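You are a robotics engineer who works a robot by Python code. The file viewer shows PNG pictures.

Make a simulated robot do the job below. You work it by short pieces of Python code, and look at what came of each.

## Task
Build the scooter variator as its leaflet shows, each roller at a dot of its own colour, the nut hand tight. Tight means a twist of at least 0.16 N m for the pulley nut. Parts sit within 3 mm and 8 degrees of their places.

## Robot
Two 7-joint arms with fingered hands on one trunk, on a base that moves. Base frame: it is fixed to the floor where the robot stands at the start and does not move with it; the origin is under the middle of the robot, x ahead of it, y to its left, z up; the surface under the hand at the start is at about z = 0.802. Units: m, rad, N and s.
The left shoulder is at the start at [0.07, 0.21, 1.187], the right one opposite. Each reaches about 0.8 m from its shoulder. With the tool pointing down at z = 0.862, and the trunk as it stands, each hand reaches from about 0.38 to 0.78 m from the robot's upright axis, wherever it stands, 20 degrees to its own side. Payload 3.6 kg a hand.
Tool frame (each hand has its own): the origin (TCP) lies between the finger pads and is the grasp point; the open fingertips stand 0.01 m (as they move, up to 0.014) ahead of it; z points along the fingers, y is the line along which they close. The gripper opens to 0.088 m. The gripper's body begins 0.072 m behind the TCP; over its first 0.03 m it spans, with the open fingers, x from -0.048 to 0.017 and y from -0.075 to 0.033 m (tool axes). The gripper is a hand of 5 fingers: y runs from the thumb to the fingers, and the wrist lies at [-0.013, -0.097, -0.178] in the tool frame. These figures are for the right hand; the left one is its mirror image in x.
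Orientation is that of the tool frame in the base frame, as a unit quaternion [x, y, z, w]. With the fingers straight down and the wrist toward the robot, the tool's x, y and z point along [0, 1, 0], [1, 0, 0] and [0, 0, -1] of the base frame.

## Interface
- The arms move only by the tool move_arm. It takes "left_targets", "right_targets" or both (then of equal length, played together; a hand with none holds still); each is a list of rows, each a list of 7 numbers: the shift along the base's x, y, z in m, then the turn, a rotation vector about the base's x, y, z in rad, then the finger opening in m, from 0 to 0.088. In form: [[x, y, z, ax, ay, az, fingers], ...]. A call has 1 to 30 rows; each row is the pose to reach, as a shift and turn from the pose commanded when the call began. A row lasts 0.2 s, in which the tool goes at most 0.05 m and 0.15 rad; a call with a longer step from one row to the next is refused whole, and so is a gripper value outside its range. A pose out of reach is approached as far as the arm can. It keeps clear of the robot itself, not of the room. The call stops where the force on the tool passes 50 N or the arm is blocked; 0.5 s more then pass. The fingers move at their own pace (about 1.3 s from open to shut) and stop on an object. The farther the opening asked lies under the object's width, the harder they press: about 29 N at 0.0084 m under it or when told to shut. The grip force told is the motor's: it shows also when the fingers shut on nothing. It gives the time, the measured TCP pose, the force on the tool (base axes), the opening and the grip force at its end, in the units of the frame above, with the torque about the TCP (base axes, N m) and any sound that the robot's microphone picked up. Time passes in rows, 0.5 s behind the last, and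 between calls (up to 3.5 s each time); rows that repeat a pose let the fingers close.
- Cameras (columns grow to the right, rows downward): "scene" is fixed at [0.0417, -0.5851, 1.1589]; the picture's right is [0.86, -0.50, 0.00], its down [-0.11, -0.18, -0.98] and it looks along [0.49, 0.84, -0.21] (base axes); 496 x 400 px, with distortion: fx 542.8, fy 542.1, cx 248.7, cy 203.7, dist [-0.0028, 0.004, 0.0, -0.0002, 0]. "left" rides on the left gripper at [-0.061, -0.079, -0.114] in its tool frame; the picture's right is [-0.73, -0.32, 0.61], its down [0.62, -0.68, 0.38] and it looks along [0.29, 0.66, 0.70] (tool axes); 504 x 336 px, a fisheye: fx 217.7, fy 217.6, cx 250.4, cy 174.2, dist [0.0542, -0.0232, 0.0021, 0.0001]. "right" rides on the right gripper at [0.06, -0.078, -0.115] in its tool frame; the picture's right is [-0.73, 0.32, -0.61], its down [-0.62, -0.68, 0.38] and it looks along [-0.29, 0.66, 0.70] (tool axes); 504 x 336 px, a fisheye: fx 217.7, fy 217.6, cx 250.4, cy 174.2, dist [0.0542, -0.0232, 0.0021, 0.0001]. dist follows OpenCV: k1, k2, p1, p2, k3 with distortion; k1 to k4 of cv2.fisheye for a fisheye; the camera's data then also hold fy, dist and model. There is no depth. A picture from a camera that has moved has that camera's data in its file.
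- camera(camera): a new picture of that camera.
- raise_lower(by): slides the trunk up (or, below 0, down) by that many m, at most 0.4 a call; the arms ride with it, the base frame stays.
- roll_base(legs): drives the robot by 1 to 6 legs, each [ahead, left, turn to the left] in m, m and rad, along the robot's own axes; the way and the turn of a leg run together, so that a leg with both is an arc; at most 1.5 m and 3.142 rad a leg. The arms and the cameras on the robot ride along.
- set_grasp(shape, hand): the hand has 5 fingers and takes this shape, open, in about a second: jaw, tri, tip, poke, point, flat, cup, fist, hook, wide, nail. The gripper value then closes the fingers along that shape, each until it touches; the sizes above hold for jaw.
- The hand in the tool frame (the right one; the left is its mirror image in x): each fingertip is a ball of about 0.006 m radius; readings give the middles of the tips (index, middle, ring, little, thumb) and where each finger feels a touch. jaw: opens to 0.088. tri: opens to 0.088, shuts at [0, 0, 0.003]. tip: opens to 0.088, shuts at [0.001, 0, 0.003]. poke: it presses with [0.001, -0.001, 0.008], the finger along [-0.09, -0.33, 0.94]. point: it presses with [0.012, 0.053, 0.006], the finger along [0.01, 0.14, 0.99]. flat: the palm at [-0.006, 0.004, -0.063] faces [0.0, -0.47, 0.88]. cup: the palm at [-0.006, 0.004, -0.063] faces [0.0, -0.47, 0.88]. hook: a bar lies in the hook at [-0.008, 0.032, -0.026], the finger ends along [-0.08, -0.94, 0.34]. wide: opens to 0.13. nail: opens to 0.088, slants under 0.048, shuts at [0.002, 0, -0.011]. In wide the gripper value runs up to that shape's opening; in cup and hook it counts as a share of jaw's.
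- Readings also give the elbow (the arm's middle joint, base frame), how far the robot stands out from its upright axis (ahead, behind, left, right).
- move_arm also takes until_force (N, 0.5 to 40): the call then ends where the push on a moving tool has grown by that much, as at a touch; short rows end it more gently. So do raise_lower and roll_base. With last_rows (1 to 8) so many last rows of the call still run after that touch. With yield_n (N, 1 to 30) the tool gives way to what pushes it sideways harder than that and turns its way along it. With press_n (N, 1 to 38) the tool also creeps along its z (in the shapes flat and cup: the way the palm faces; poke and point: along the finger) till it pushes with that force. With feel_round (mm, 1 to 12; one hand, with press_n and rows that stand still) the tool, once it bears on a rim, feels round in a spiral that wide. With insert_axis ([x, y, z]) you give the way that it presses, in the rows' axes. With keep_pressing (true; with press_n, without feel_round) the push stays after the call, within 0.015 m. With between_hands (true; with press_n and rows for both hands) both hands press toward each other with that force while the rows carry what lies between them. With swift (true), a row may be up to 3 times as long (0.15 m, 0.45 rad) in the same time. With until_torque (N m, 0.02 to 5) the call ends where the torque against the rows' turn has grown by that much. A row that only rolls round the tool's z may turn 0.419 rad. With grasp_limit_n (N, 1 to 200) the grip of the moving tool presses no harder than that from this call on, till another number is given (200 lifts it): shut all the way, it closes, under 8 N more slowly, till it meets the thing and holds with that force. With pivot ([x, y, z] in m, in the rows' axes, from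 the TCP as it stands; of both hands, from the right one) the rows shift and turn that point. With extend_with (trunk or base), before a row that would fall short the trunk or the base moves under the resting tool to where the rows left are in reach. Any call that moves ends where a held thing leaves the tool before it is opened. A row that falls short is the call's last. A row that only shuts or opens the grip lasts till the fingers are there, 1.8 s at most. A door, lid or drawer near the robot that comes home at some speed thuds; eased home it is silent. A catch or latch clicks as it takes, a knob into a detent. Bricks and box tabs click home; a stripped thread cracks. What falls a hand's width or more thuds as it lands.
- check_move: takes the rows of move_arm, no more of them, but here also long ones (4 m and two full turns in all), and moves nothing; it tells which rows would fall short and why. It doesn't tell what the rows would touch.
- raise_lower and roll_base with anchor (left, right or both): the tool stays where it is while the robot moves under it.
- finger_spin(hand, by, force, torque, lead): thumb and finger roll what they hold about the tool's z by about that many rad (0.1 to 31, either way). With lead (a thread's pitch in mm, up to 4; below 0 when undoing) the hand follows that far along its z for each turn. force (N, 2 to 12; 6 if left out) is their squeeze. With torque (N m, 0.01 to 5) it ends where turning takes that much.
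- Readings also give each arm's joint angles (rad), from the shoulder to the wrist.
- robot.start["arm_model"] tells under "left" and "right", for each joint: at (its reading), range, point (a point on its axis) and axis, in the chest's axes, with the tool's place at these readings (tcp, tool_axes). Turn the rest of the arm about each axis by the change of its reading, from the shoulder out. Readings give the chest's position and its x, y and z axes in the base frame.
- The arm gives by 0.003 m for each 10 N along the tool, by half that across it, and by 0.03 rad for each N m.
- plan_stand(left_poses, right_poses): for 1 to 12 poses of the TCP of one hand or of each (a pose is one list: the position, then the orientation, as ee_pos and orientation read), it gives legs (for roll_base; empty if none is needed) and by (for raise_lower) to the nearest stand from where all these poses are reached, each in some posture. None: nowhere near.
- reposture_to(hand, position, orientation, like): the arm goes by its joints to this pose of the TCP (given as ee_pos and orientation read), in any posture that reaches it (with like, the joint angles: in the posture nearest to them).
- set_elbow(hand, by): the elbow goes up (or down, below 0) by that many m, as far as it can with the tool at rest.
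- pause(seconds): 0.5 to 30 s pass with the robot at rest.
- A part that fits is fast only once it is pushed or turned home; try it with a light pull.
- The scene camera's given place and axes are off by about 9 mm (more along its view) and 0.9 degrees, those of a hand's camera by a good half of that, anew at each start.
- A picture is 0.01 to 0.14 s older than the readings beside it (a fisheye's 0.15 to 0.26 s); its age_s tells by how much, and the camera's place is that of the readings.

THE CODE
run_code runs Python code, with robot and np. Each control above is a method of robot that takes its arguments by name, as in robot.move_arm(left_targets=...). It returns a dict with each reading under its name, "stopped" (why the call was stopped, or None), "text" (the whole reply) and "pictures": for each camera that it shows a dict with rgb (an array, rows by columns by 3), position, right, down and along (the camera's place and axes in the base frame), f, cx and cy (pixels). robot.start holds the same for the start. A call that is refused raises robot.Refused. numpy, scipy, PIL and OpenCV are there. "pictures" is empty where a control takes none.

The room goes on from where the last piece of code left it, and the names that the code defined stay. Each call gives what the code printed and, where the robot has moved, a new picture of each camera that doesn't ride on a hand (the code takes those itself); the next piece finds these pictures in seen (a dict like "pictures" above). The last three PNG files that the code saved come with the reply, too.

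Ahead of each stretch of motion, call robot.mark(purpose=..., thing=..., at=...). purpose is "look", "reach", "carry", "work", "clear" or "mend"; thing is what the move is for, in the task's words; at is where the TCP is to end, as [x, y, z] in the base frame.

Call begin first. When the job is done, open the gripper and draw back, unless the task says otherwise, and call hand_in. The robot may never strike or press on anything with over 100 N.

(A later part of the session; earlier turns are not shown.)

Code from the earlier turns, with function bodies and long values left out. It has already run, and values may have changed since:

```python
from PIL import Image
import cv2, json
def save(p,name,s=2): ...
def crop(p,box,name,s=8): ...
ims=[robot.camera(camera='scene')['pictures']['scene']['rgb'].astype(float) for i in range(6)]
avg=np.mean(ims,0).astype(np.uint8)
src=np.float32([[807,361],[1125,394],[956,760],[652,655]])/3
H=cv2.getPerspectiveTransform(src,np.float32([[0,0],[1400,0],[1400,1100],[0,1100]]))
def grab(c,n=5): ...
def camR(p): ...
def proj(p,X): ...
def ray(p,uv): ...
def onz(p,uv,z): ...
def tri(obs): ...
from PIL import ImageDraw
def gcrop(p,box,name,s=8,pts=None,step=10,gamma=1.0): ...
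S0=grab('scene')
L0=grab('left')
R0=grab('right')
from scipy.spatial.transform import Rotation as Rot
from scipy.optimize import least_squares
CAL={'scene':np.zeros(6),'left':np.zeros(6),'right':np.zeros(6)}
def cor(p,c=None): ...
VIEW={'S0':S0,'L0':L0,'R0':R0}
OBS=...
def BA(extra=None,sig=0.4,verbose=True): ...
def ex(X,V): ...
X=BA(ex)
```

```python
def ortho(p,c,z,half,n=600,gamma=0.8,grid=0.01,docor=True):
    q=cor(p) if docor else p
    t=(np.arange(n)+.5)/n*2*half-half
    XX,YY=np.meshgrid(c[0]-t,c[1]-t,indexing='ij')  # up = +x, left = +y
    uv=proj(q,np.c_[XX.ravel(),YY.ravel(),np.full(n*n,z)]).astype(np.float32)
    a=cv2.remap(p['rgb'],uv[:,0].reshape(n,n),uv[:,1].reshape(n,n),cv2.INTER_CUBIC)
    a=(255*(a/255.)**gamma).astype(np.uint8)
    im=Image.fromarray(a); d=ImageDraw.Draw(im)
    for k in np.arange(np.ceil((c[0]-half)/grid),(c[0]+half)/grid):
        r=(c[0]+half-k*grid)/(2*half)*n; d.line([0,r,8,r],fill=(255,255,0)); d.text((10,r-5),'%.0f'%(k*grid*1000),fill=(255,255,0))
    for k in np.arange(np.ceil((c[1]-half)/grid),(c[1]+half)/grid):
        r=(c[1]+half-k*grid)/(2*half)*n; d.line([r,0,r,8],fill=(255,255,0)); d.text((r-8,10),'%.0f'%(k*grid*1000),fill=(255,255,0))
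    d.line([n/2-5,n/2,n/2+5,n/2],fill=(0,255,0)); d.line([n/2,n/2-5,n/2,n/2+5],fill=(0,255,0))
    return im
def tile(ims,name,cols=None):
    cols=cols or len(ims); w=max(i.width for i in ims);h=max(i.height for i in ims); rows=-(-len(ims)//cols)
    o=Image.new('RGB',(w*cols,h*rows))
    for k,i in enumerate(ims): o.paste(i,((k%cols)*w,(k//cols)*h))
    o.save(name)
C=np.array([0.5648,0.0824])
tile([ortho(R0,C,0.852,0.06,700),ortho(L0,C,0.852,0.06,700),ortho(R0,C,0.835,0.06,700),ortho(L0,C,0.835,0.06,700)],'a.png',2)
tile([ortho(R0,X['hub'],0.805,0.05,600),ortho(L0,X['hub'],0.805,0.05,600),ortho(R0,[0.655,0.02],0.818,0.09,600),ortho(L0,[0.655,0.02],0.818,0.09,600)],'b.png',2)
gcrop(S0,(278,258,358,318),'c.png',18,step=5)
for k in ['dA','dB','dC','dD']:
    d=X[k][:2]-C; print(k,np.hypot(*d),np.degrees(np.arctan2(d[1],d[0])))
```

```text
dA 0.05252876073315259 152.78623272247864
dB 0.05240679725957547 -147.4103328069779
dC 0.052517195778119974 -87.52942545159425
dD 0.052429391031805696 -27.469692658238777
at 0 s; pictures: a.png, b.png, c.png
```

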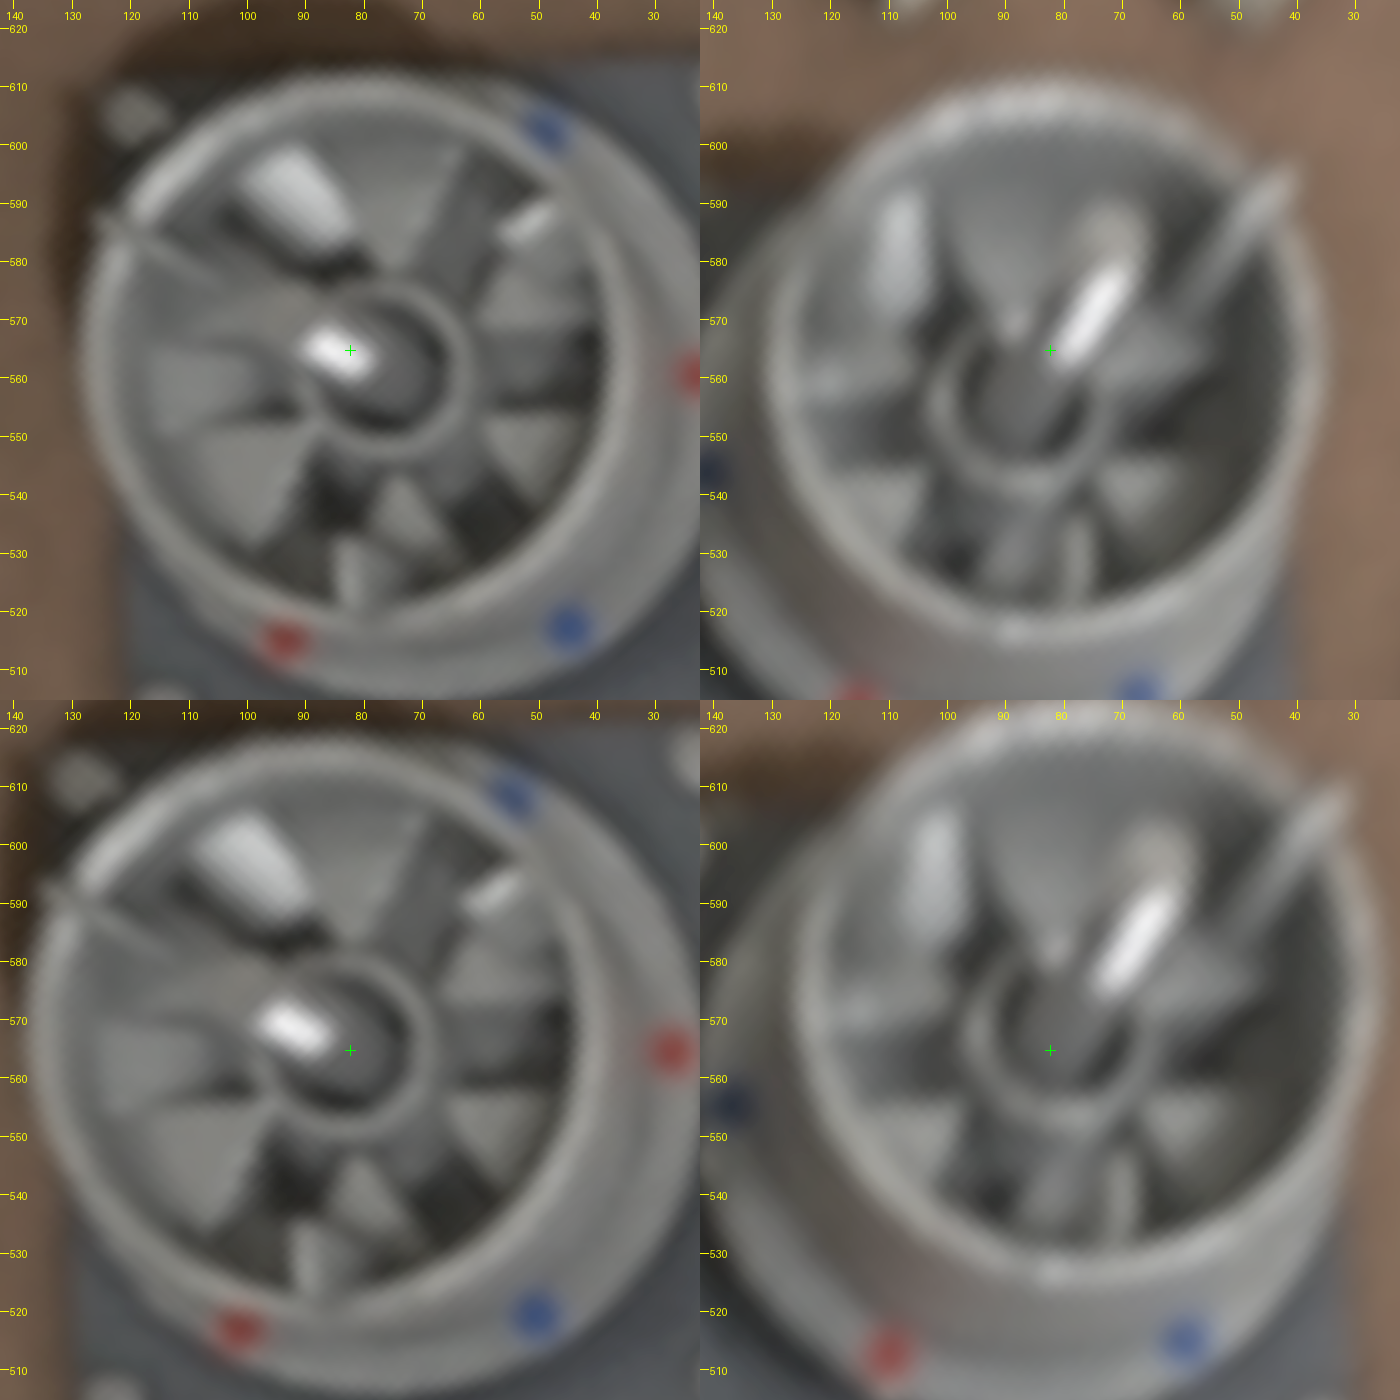

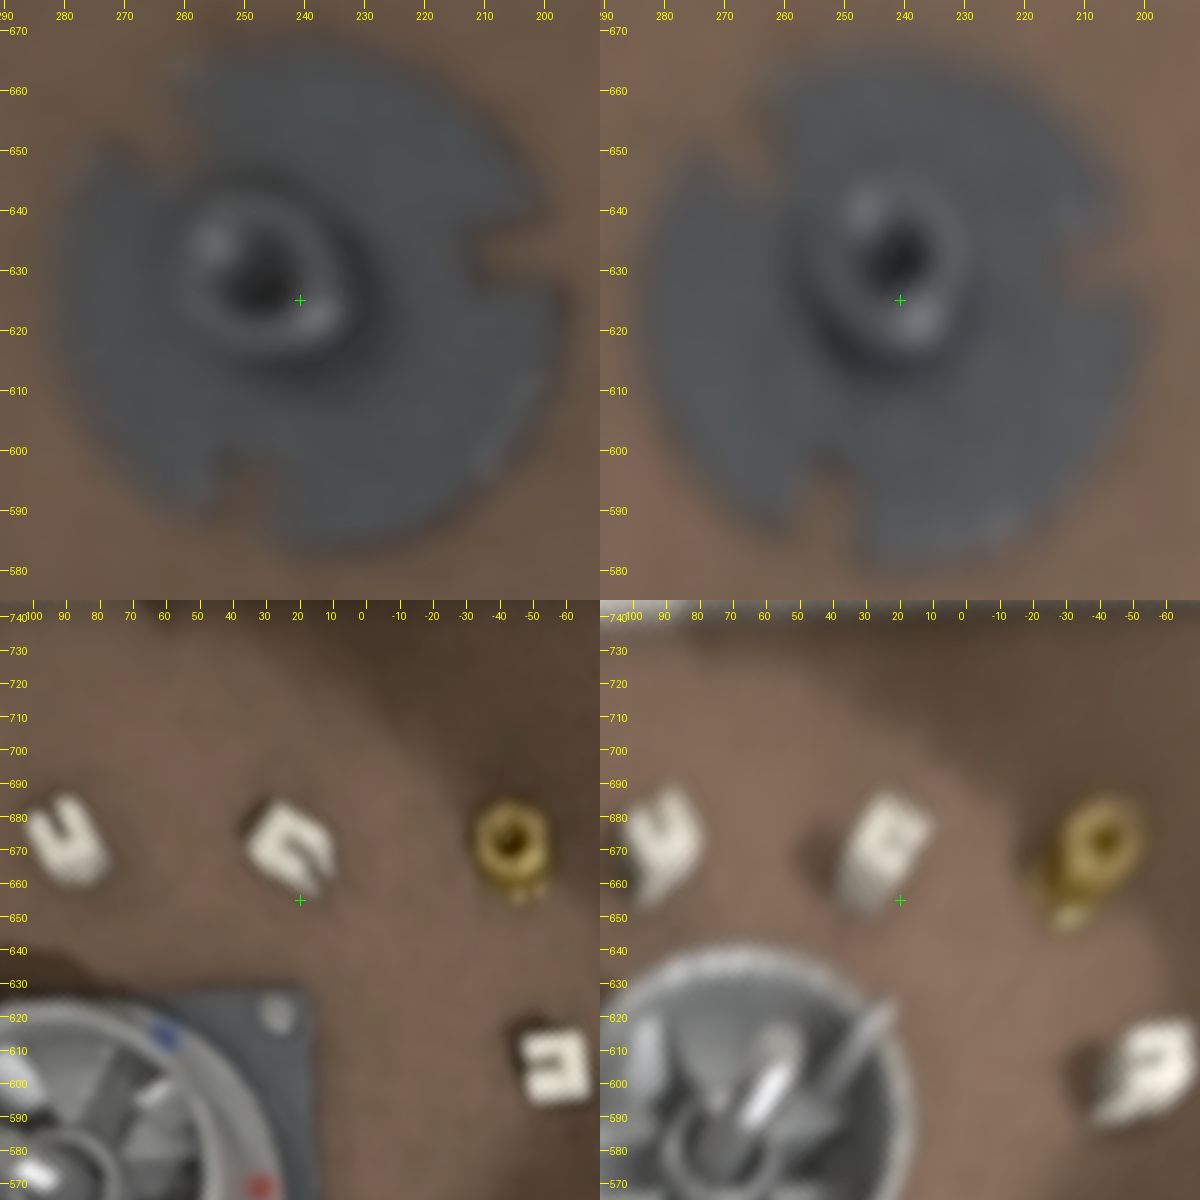

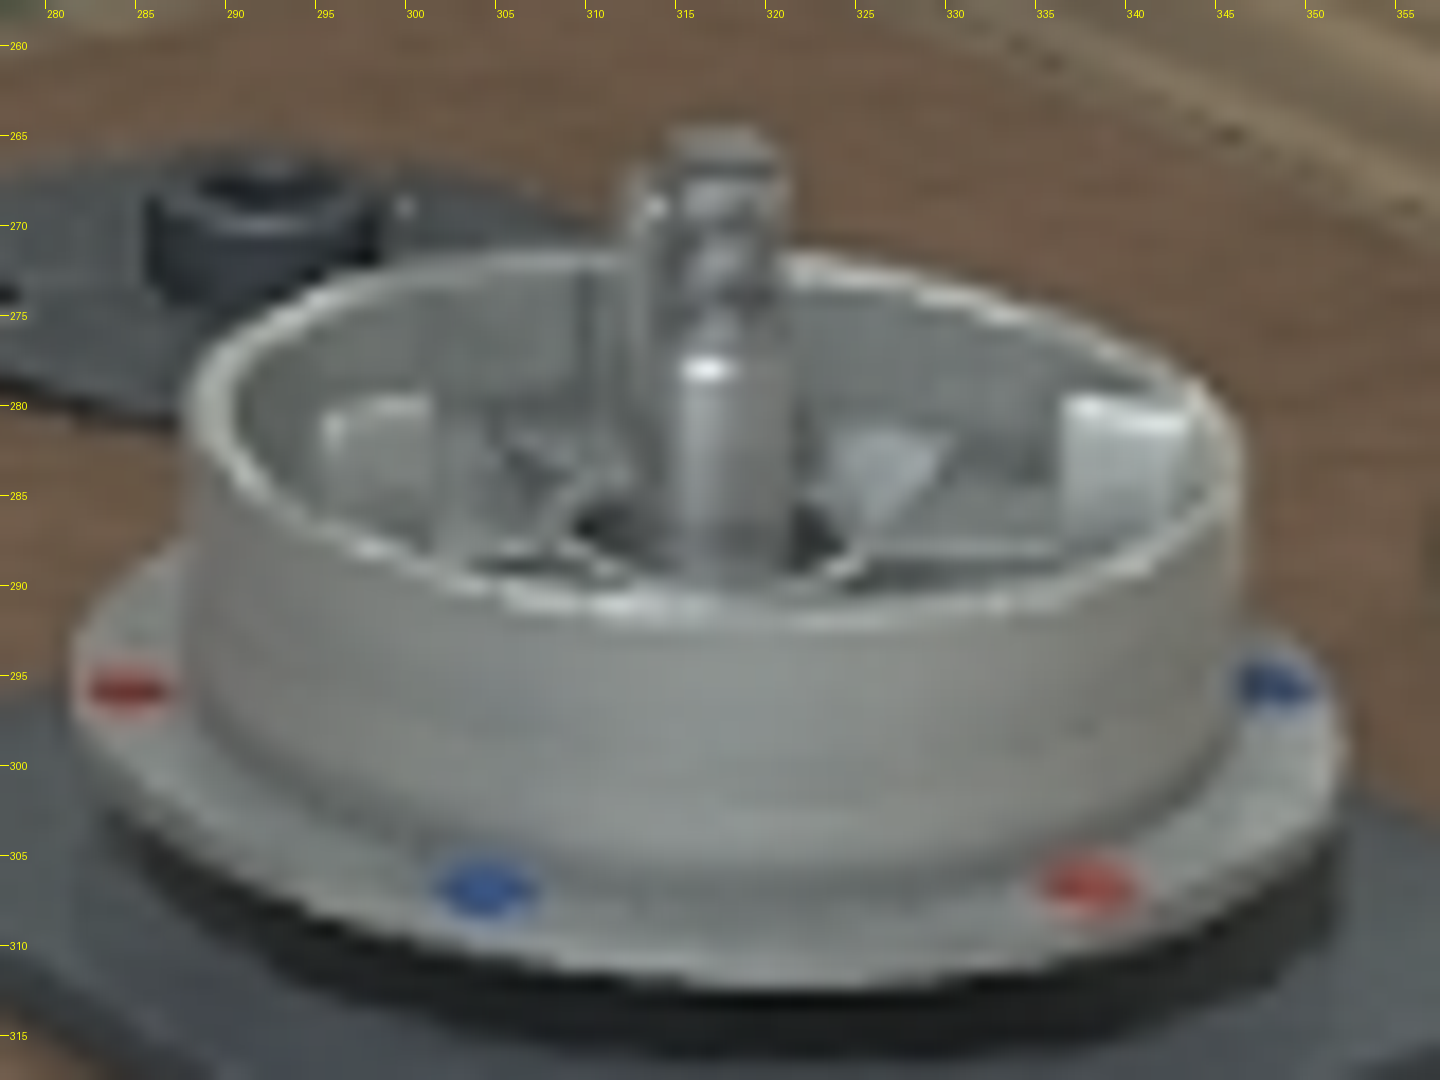

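```python
RD=Rot.from_matrix(np.array([[0,1,0],[1,0,0],[0,0,-1.]]))
def RY(yaw): return Rot.from_euler('z',yaw,degrees=True)*RD
ST=dict(robot.start)
def pose(h): return np.array(ST[h+'_ee_pos']),Rot.from_quat(ST[h+'_orientation'])
def chk(h,wps):
    p0,R0_=pose(h)
    rows=[list(np.array(p)-p0)+list(((RY(y) if np.isscalar(y) else y)*R0_.inv()).as_rotvec())+[0.04] for p,y in wps]
    r=robot.check_move(**{h+'_targets':rows}); return r['text']
for h in ['left','right']:
    for y in [-90,-57,2.6,62.6,90,122]:
        print(h,y,chk(h,[([0.565,0.082,0.92],y),([0.565,0.082,0.84],y)]))
print(chk('right',[([0.446,-0.035,0.9],0),([0.446,-0.035,0.83],0)]))
print(chk('right',[([0.424,0.28,0.9],0),([0.424,0.28,0.82],0)]))
print(chk('left',[([0.424,0.28,0.9],0),([0.424,0.28,0.82],0)]))
```

```text
left -90 every row is in reach
left fingertips at the last pose, as now bent (base frame): [[0.558, 0.033, 0.838], [0.572, 0.032, 0.837], [0.586, 0.032, 0.84], [0.599, 0.034, 0.856], [0.563, 0.132, 0.839]]
left -57 every row is in reach
left fingertips at the last pose, as now bent (base frame): [[0.585, 0.039, 0.838], [0.598, 0.045, 0.837], [0.609, 0.053, 0.84], [0.619, 0.062, 0.856], [0.535, 0.124, 0.839]]
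left 2.6 every row is in reach
left fingertips at the last pose, as now bent (base frame): [[0.612, 0.08, 0.838], [0.612, 0.094, 0.837], [0.612, 0.108, 0.84], [0.609, 0.121, 0.856], [0.513, 0.08, 0.839]]
left 62.6 every row is in reach
left fingertips at the last pose, as now bent (base frame): [[0.59, 0.124, 0.838], [0.578, 0.131, 0.837], [0.565, 0.137, 0.84], [0.553, 0.141, 0.856], [0.54, 0.038, 0.839]]
left 90 every row is in reach
left fingertips at the last pose, as now bent (base frame): [[0.568, 0.131, 0.838], [0.554, 0.132, 0.837], [0.54, 0.132, 0.84], [0.527, 0.13, 0.856], [0.563, 0.032, 0.839]]
left 122 left hand would fall short: row 1, 2 (row 1: joint 3, 6 at its end (1 is at the shoulder); short by 0.058 m and 0.401 rad; no clear posture reaches the last pose from here; it does with the base 0.1 m ahead and 0.0 to the left; it does with the tool turned by [-0.227, -0.14, 0.0] rad about the base axes; with extend_with the robot looks for a place from which the rows are in reach)
left fingertips at the last pose, as now bent (base frame): [[0.541, 0.126, 0.838], [0.528, 0.12, 0.837], [0.517, 0.112, 0.84], [0.507, 0.104, 0.856], [0.589, 0.04, 0.839]]
right -90 right hand would fall short: row 1, 2 (row 1: the arm would meet the robot's body; short by 0.072 m and 0.367 rad; no clear posture reaches the last pose from here; it does with the base 0.071 m ahead and 0.071 to the left; it does with the tool turned by [0.367, -0.367, 0.0] rad about the base axes; with extend_with the robot looks for a place from which the rows are in reach)
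right fingertips at the last pose, as now bent (base frame): [[0.568, 0.032, 0.839], [0.554, 0.031, 0.838], [0.54, 0.031, 0.841], [0.527, 0.033, 0.857], [0.563, 0.131, 0.84]]
right -57 right hand would fall short: row 1, 2 (row 1: joint 2, 6 at its end (1 is at the shoulder); short by 0.007 m and 0.017 rad; no clear posture reaches the last pose from here; it does with the base 0.1 m ahead and 0.0 to the left; it does with the tool turned by [0.262, -0.052, 0.0] rad about the base axes; with extend_with the robot looks for a place from which the rows are in reach)
right fingertips at the last pose, as now bent (base frame): [[0.594, 0.043, 0.839], [0.582, 0.034, 0.838], [0.571, 0.027, 0.841], [0.559, 0.021, 0.857], [0.536, 0.123, 0.84]]
right 2.6 every row is in reach
right fingertips at the last pose, as now bent (base frame): [[0.611, 0.088, 0.839], [0.613, 0.074, 0.838], [0.614, 0.061, 0.841], [0.612, 0.047, 0.857], [0.513, 0.079, 0.84]]
right 62.6 every row is in reach
right fingertips at the last pose, as now bent (base frame): [[0.581, 0.127, 0.839], [0.594, 0.121, 0.838], [0.606, 0.115, 0.841], [0.617, 0.107, 0.857], [0.54, 0.037, 0.84]]
right 90 every row is in reach
right fingertips at the last pose, as now bent (base frame): [[0.558, 0.13, 0.839], [0.572, 0.131, 0.838], [0.586, 0.131, 0.841], [0.599, 0.129, 0.857], [0.563, 0.031, 0.84]]
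right 122 right hand would fall short: row 2 (row 2: joint 5, 6 at its end (1 is at the shoulder); short by 0.069 m and 0.0 rad; the last pose is in reach with the trunk moved by -0.1 m; with extend_with the robot looks for a place from which the rows are in reach)
right fingertips at the last pose, as now bent (base frame): [[0.533, 0.12, 0.839], [0.544, 0.128, 0.838], [0.556, 0.136, 0.841], [0.568, 0.141, 0.857], [0.589, 0.039, 0.84]]
every row is in reach
right fingertips at the last pose, as now bent (base frame): [[0.493, -0.031, 0.829], [0.494, -0.045, 0.828], [0.494, -0.059, 0.831], [0.492, -0.072, 0.847], [0.394, -0.036, 0.83]]
right hand would fall short: row 1, 2 (row 1: joint 2, 6 at its end (1 is at the shoulder); short by 0.055 m and 0.0 rad; no clear posture reaches the last pose from here; it does with the base 0.0 m ahead and 0.1 to the left; it does with the tool turned by [0.367, 0.367, 0.0] rad about the base axes; with extend_with the robot looks for a place from which the rows are in reach)
right fingertips at the last pose, as now bent (base frame): [[0.471, 0.284, 0.819], [0.472, 0.27, 0.818], [0.472, 0.256, 0.821], [0.47, 0.243, 0.837], [0.372, 0.279, 0.82]]
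every row is in reach
left fingertips at the last pose, as now bent (base frame): [[0.471, 0.275, 0.818], [0.472, 0.289, 0.817], [0.472, 0.303, 0.82], [0.47, 0.316, 0.836], [0.372, 0.28, 0.819]]
at 0 s; pictures: scene
```

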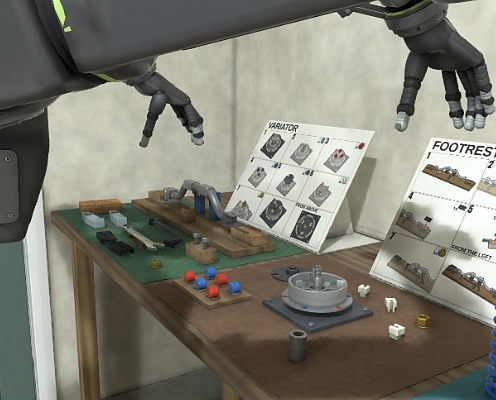

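```python
from scipy.spatial.transform import Slerp
GAP={'left':0.088,'right':0.088}
def upd(r):
    ST.update({k:v for k,v in r.items() if k not in('pictures',)}); return r
def show(r,h):
    p,R=pose(h); M=R.as_matrix()
    print(h,'t',r['time'],'stop',r['stopped'],'pos',p,'yaw %.1f'%np.degrees(np.arctan2(M[1,1],M[0,1])),'z',M[:,2],'F',r[h+'_force'],'T',r[h+'_ft_torque'],'gap',r[h+'_finger_gap'],'grip',r[h+'_finger_force'])
    for l in r['text'].split('\n'):
        if not any(l.startswith(k) for k in ['time','left_ee','right_ee','left_ori','right_ori','left_force:','right_force:','left_ft','right_ft','left_finger_','right_finger_','left_shape','right_shape','left_joint','right_joint','left_elbow','right_elbow','trunk','robot x','stands','chest',('left' if h=='right' else 'right')+'_fingertips']): print('   ',l)
def mkrows(h,wps,v=0.035,w=0.12,rnd=0.03,n=None,vend=0.35):
    p0,R0_=pose(h)
    Ps=[p0];Rs=[R0_];Gs=[GAP[h]]
    for wp in wps:
        Ps.append(np.array(wp[0],float)); y=wp[1]
        Rs.append(Rs[-1] if y is None else (RY(y) if np.isscalar(y) else y)); Gs.append(Gs[-1] if len(wp)<3 or wp[2] is None else wp[2])
    Ps=np.array(Ps); RV=np.array([(R*R0_.inv()).as_rotvec() for R in Rs])
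    seg=[max(np.linalg.norm(Ps[i+1]-Ps[i])/v,np.linalg.norm(RV[i+1]-RV[i])/w,1e-3) for i in range(len(wps))]
    T=np.r_[0,np.cumsum(seg)]; A=np.c_[Ps-p0,RV,Gs]
    f=lambda t:np.array([np.interp(t,T,A[:,k]) for k in range(7)]).T
    N=n or int(np.ceil(T[-1]+1.6))
    sp=np.ones(N)
    if N>=3: sp[0]=0.5; sp[-1]=vend; 
    if N>=5: sp[-2]=0.75
    ts=np.cumsum(sp)/sp.sum()*T[-1]; rows=[]
    for t in ts:
        hw=min(rnd/v,t,T[-1]-t)
        rows.append(f(np.linspace(t-hw,t+hw,9)).mean(0))
    rows[-1]=A[-1]
    rows=np.array(rows); rows[:,6]=np.clip(rows[:,6],0,0.088)
    return rows
def go(h,wps,v=0.035,w=0.12,rnd=0.02,n=None,**kw):
    rows=mkrows(h,wps,v,w,rnd,n); GAP[h]=rows[-1][6]
    r=upd(robot.move_arm(**{h+'_targets':rows.tolist()},**kw)); show(r,h); return r
def rel(h,rows,**kw):
    rows=[list(map(float,r)) for r in rows]; GAP[h]=rows[-1][6]
    r=upd(robot.move_arm(**{h+'_targets':rows},**kw)); show(r,h); return r
def snap(c,name,n=4):
    p=grab(c,n); p['cam']=c; p['st']={k:v for k,v in ST.items()}; PIC[name]=p; return p
PIC={}
robot.mark(purpose='reach',thing='sleeve',at=[0.446,-0.035,0.829])
r=upd(robot.set_grasp(shape='tri',hand='right')); show(r,'right')
r=go('right',[([0.45,-0.04,0.95],10,0.05),([0.446,-0.035,0.875],10,0.045)])
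p=snap('right','R1'); save(p,'a.png',3); p=snap('scene','S1'); save(p,'b.png',3)
```

```text
right t 0.9 stop None pos [ 0.5518 -0.1399  1.1227] yaw -0.2 z [-0.0014 -0.0014 -1.    ] F [0.8, 0.5, -0.4] T [0.01, 0.0, -0.01] gap 0.0862 grip 0.1
    right_fingertips: [[0.0076, 0.0492, 0.0025], [-0.0073, 0.05, 0.0034], [-0.0215, -0.0072, -0.0423], [-0.0306, -0.007, -0.0476], [-0.0005, -0.0503, 0.0007]]
right t 4.2 stop None pos [ 0.4428 -0.0347  0.8751] yaw 10.0 z [ 0.0018 -0.0041 -1.    ] F [0.0, 0.7, 0.5] T [-0.02, -0.02, 0.01] gap 0.0443 grip 0.0
    right_fingertips: [[0.0075, 0.0288, 0.0028], [-0.0076, 0.0286, 0.0037], [-0.0206, -0.0057, -0.0463], [-0.0308, -0.0076, -0.0523], [0.0003, -0.0294, 0.0028]]
    right joints allow a turn about the tool's z of: [1.92, -1.047]
at 4 s; pictures: scene, a.png, b.png
```

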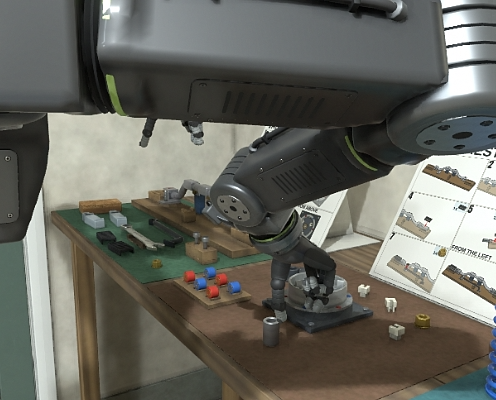

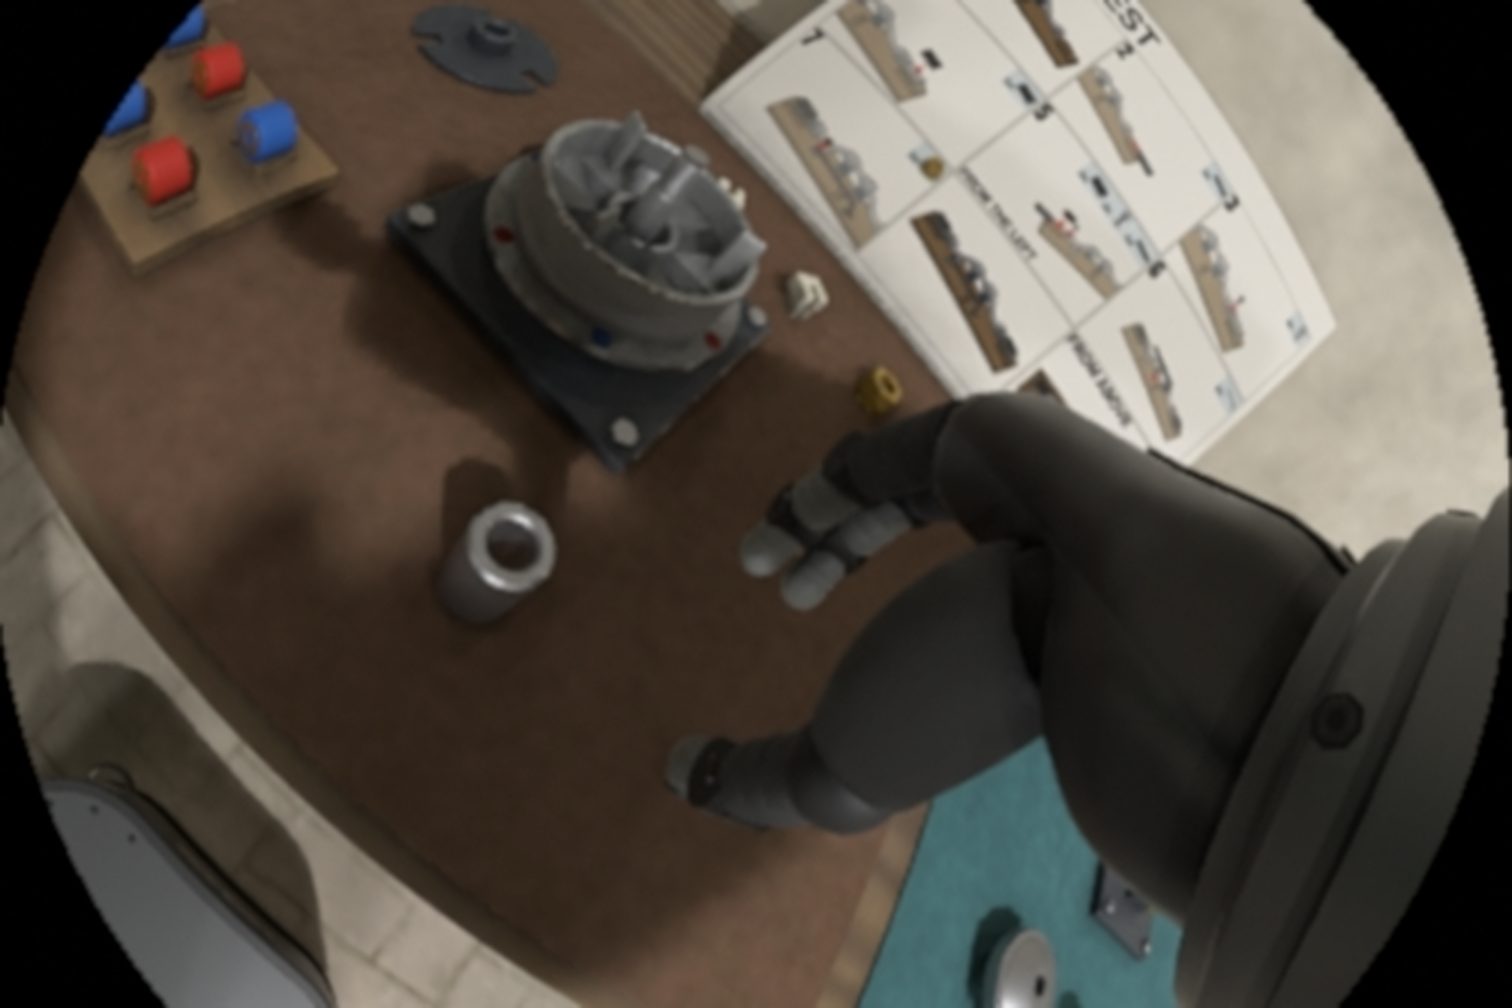

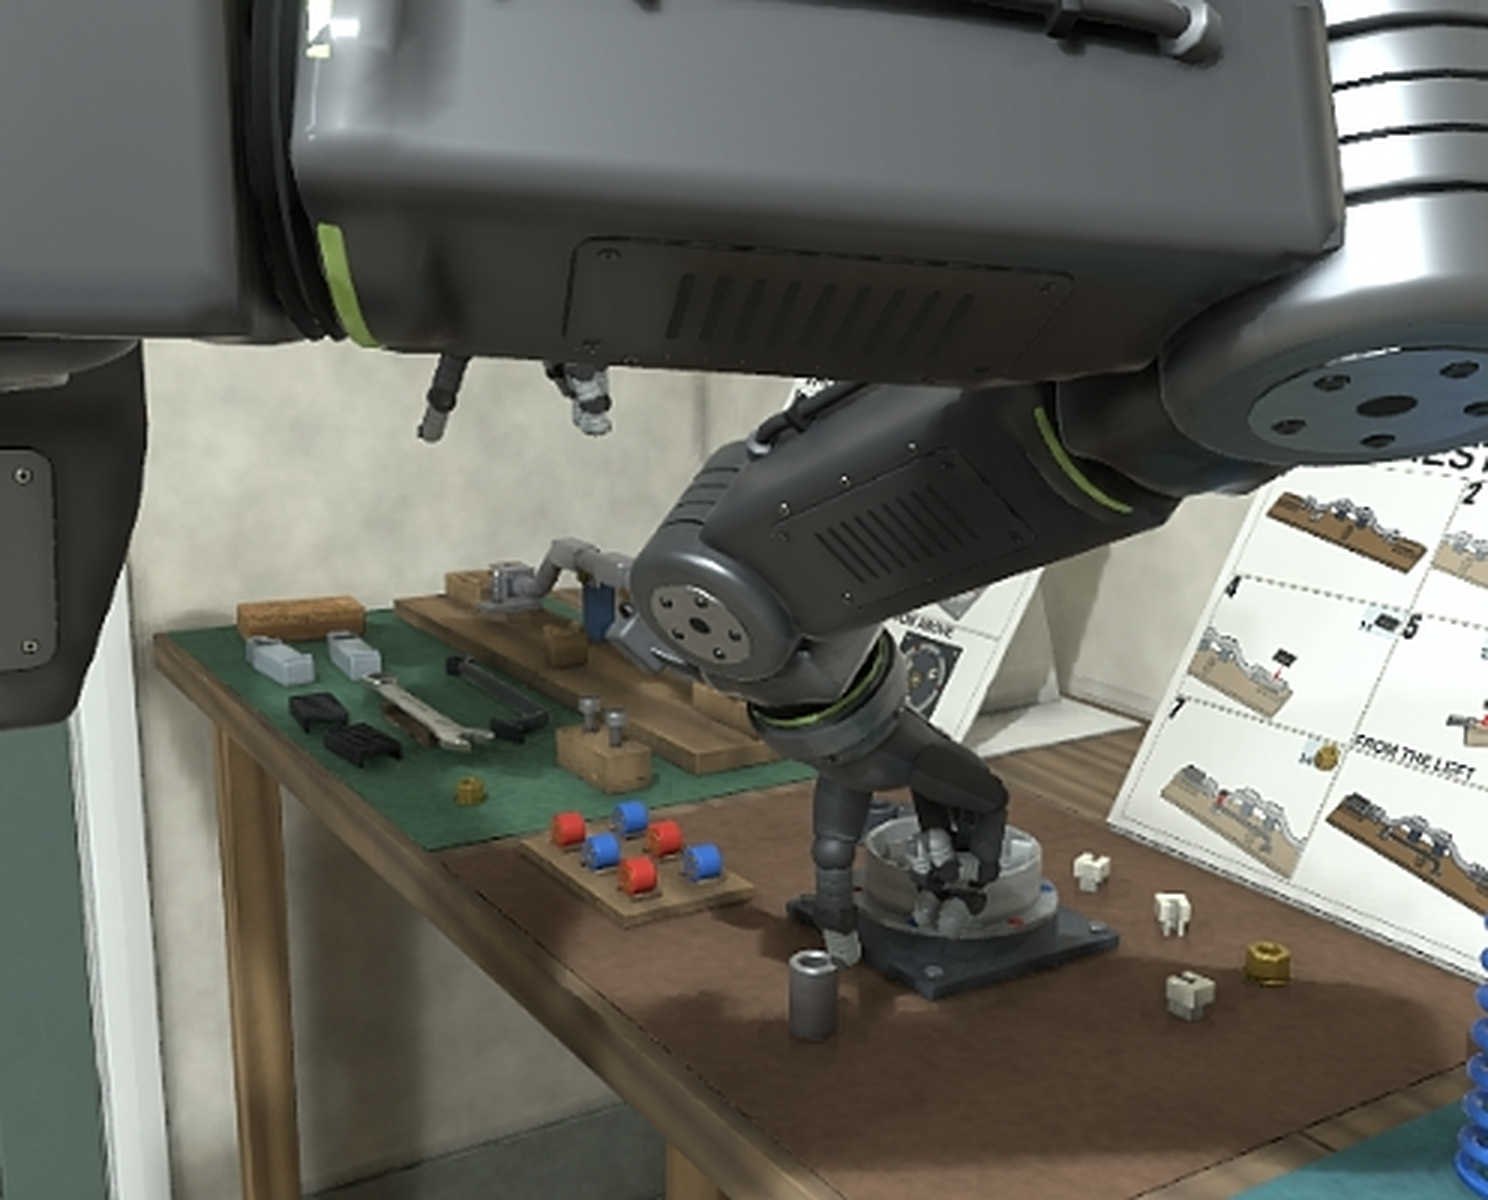

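```python
R1=PIC['R1'];S1=PIC['S1']; L1=snap('left','L1')
print(R1['position'],L1['position'],ST['chest position'],ST['robot x, y, heading'],ST['left_ee_pos'],ST['right_joint angles'])
gcrop(R1,(120,20,310,220),'a.png',7,gamma=0.7)
gcrop(S1,(250,295,340,355),'b.png',14,gamma=0.7,step=5)
save(L1,'c.png',3)
```

```text
[0.3552 0.0094 0.9899] [0.318  0.225  1.1813] [0.003, 0.0001, 1.1863] [-0.0006, -0.004, -0.004] [0.3966, 0.2864, 1.0656] [1.573, 0.489, -2.051, 2.131, 0.606, -1.229, 1.785]
at 4 s; pictures: a.png, b.png, c.png
```

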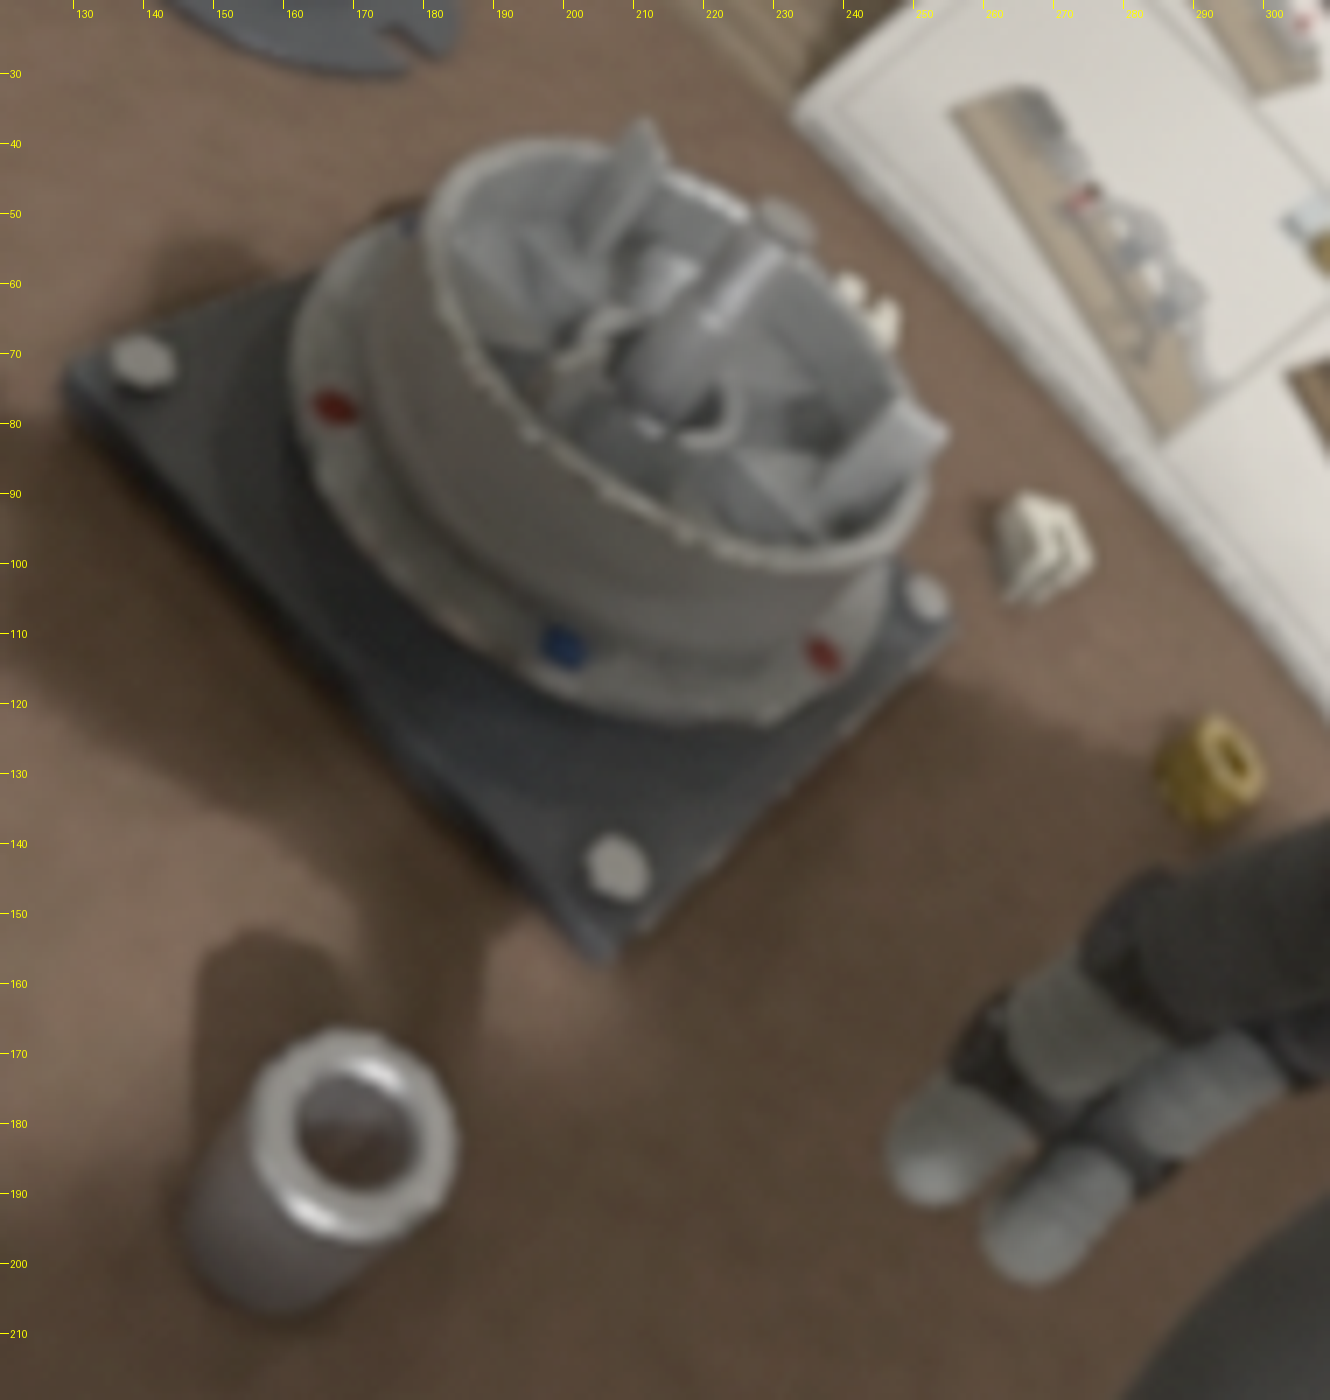

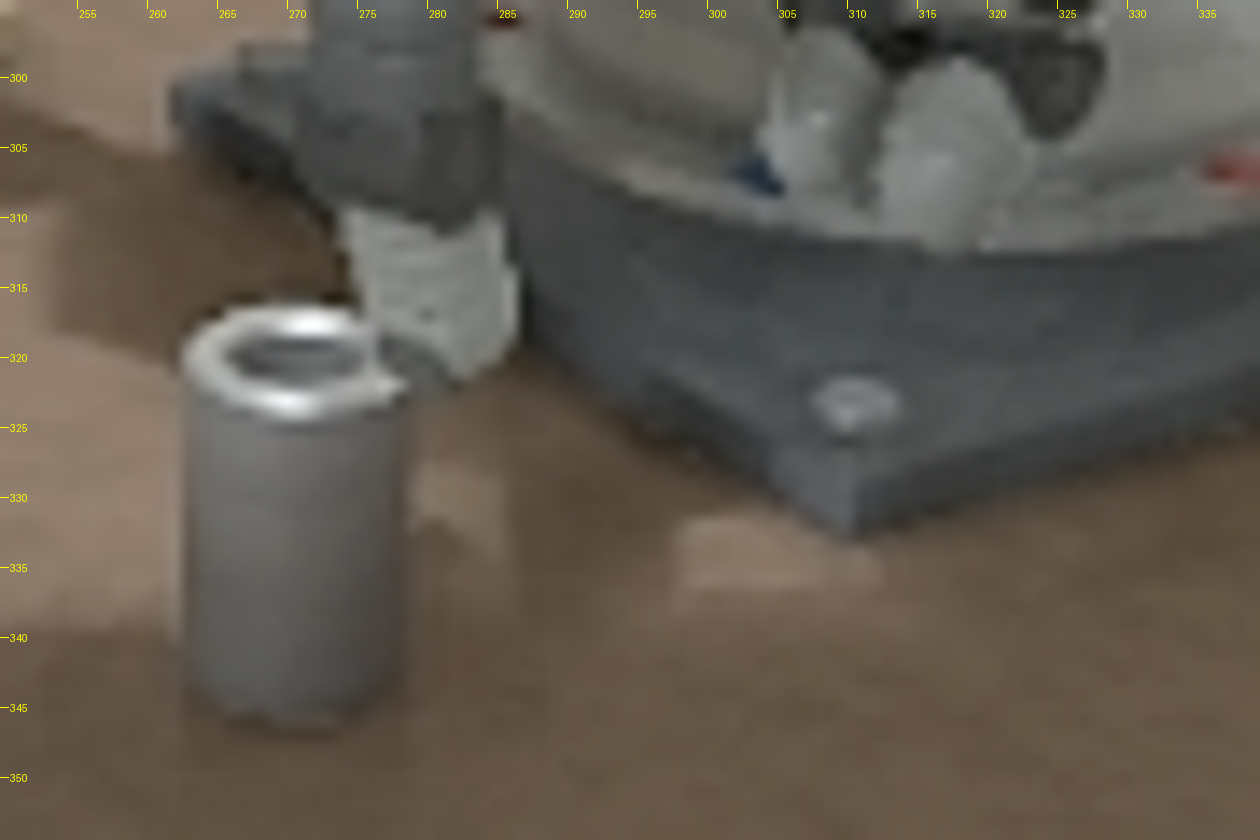

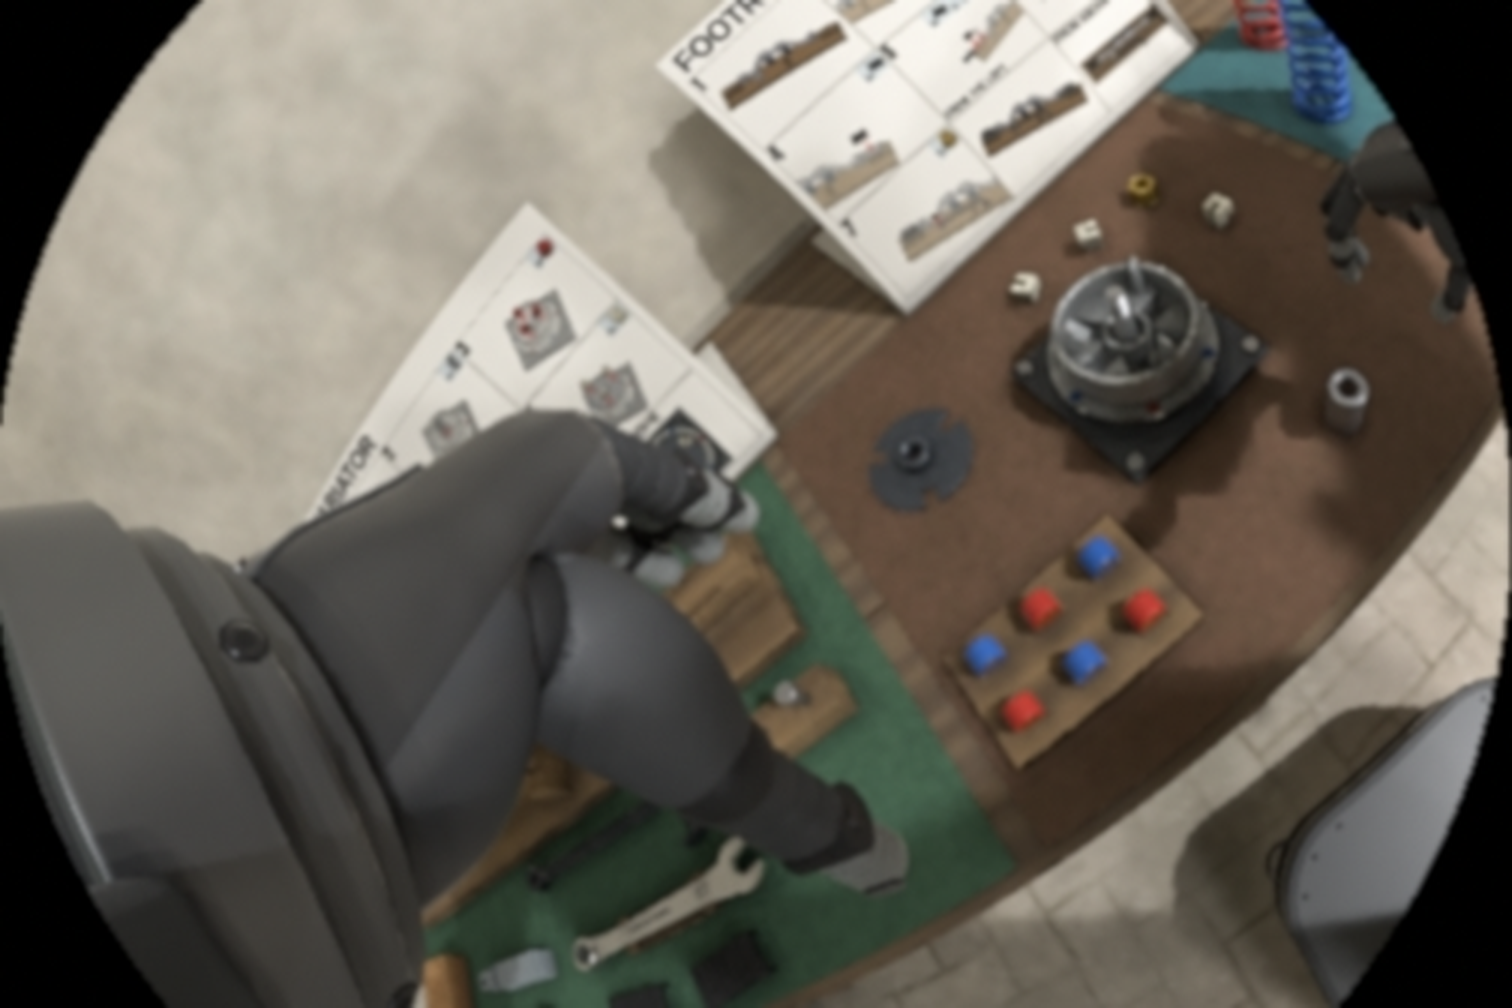

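```python
g=lambda p:cv2.cvtColor(p['rgb'],cv2.COLOR_RGB2GRAY).astype(np.float32)
print(cv2.phaseCorrelate(g(L0)[130:260,280:410],g(L1)[130:260,280:410]))
print(camR(L0),camR(L1))
r=robot.camera(camera='right'); print(r['text']); print(r['pictures']['right']['position'])
# per-view pose freedom
def cor(p,c=None,d=None):
    c=CAL[p['cam']] if c is None else c
    d=p.get('d',np.zeros(6)) if d is None else d
    R=camR(p); U,_,V=np.linalg.svd(R); R=U@V
    q=dict(p); q['position']=p['position']+c[:3]@R+d[:3]
    R2=Rot.from_rotvec(c[3:]).as_matrix().T@R@Rot.from_rotvec(d[3:]).as_matrix().T
    q['right'],q['down'],q['along']=R2; return q
def toolcam(p,h):
    # nominal camera in tool frame
    P_,R_=np.array(p['st'][h+'_ee_pos']),Rot.from_quat(p['st'][h+'_orientation']).as_matrix()
    return R_.T@(p['position']-P_), camR(p)@R_
print(toolcam(R1,'right'),toolcam(L1,'left'))
R0['st']=dict(robot.start);L0['st']=dict(robot.start)
print(toolcam(R0,'right'),toolcam(L0,'left'))
```

```text
((0.4867885555973004, 0.3683274523414184), 0.8155049926197905)
[[-0.3241 -0.7274 -0.6049]
 [-0.6814  0.6231 -0.3841]
 [ 0.6562  0.2876 -0.6975]] [[-0.3241 -0.7271 -0.6052]
 [-0.6823  0.6229 -0.3828]
 [ 0.6553  0.2889 -0.698 ]]
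taken
[0.3552 0.0094 0.9899]
(array([ 0.0581, -0.0785, -0.1151]), array([[-0.7272,  0.3213, -0.6066],
       [-0.6217, -0.6829,  0.3835],
       [-0.291 ,  0.6561,  0.6964]])) (array([-0.0619, -0.0784, -0.1155]), array([[-0.7263, -0.322 ,  0.6073],
       [ 0.622 , -0.6841,  0.381 ],
       [ 0.2927,  0.6545,  0.6972]]))
(array([ 0.059 , -0.0794, -0.1156]), array([[-0.7248,  0.3218, -0.6092],
       [-0.6237, -0.6822,  0.3818],
       [-0.2927,  0.6566,  0.6952]])) (array([-0.0607, -0.0788, -0.1135]), array([[-0.7283, -0.322 ,  0.6049],
       [ 0.6212, -0.6832,  0.3841],
       [ 0.2895,  0.6554,  0.6975]]))
at 4 s; pictures: none, as the robot has not moved
```

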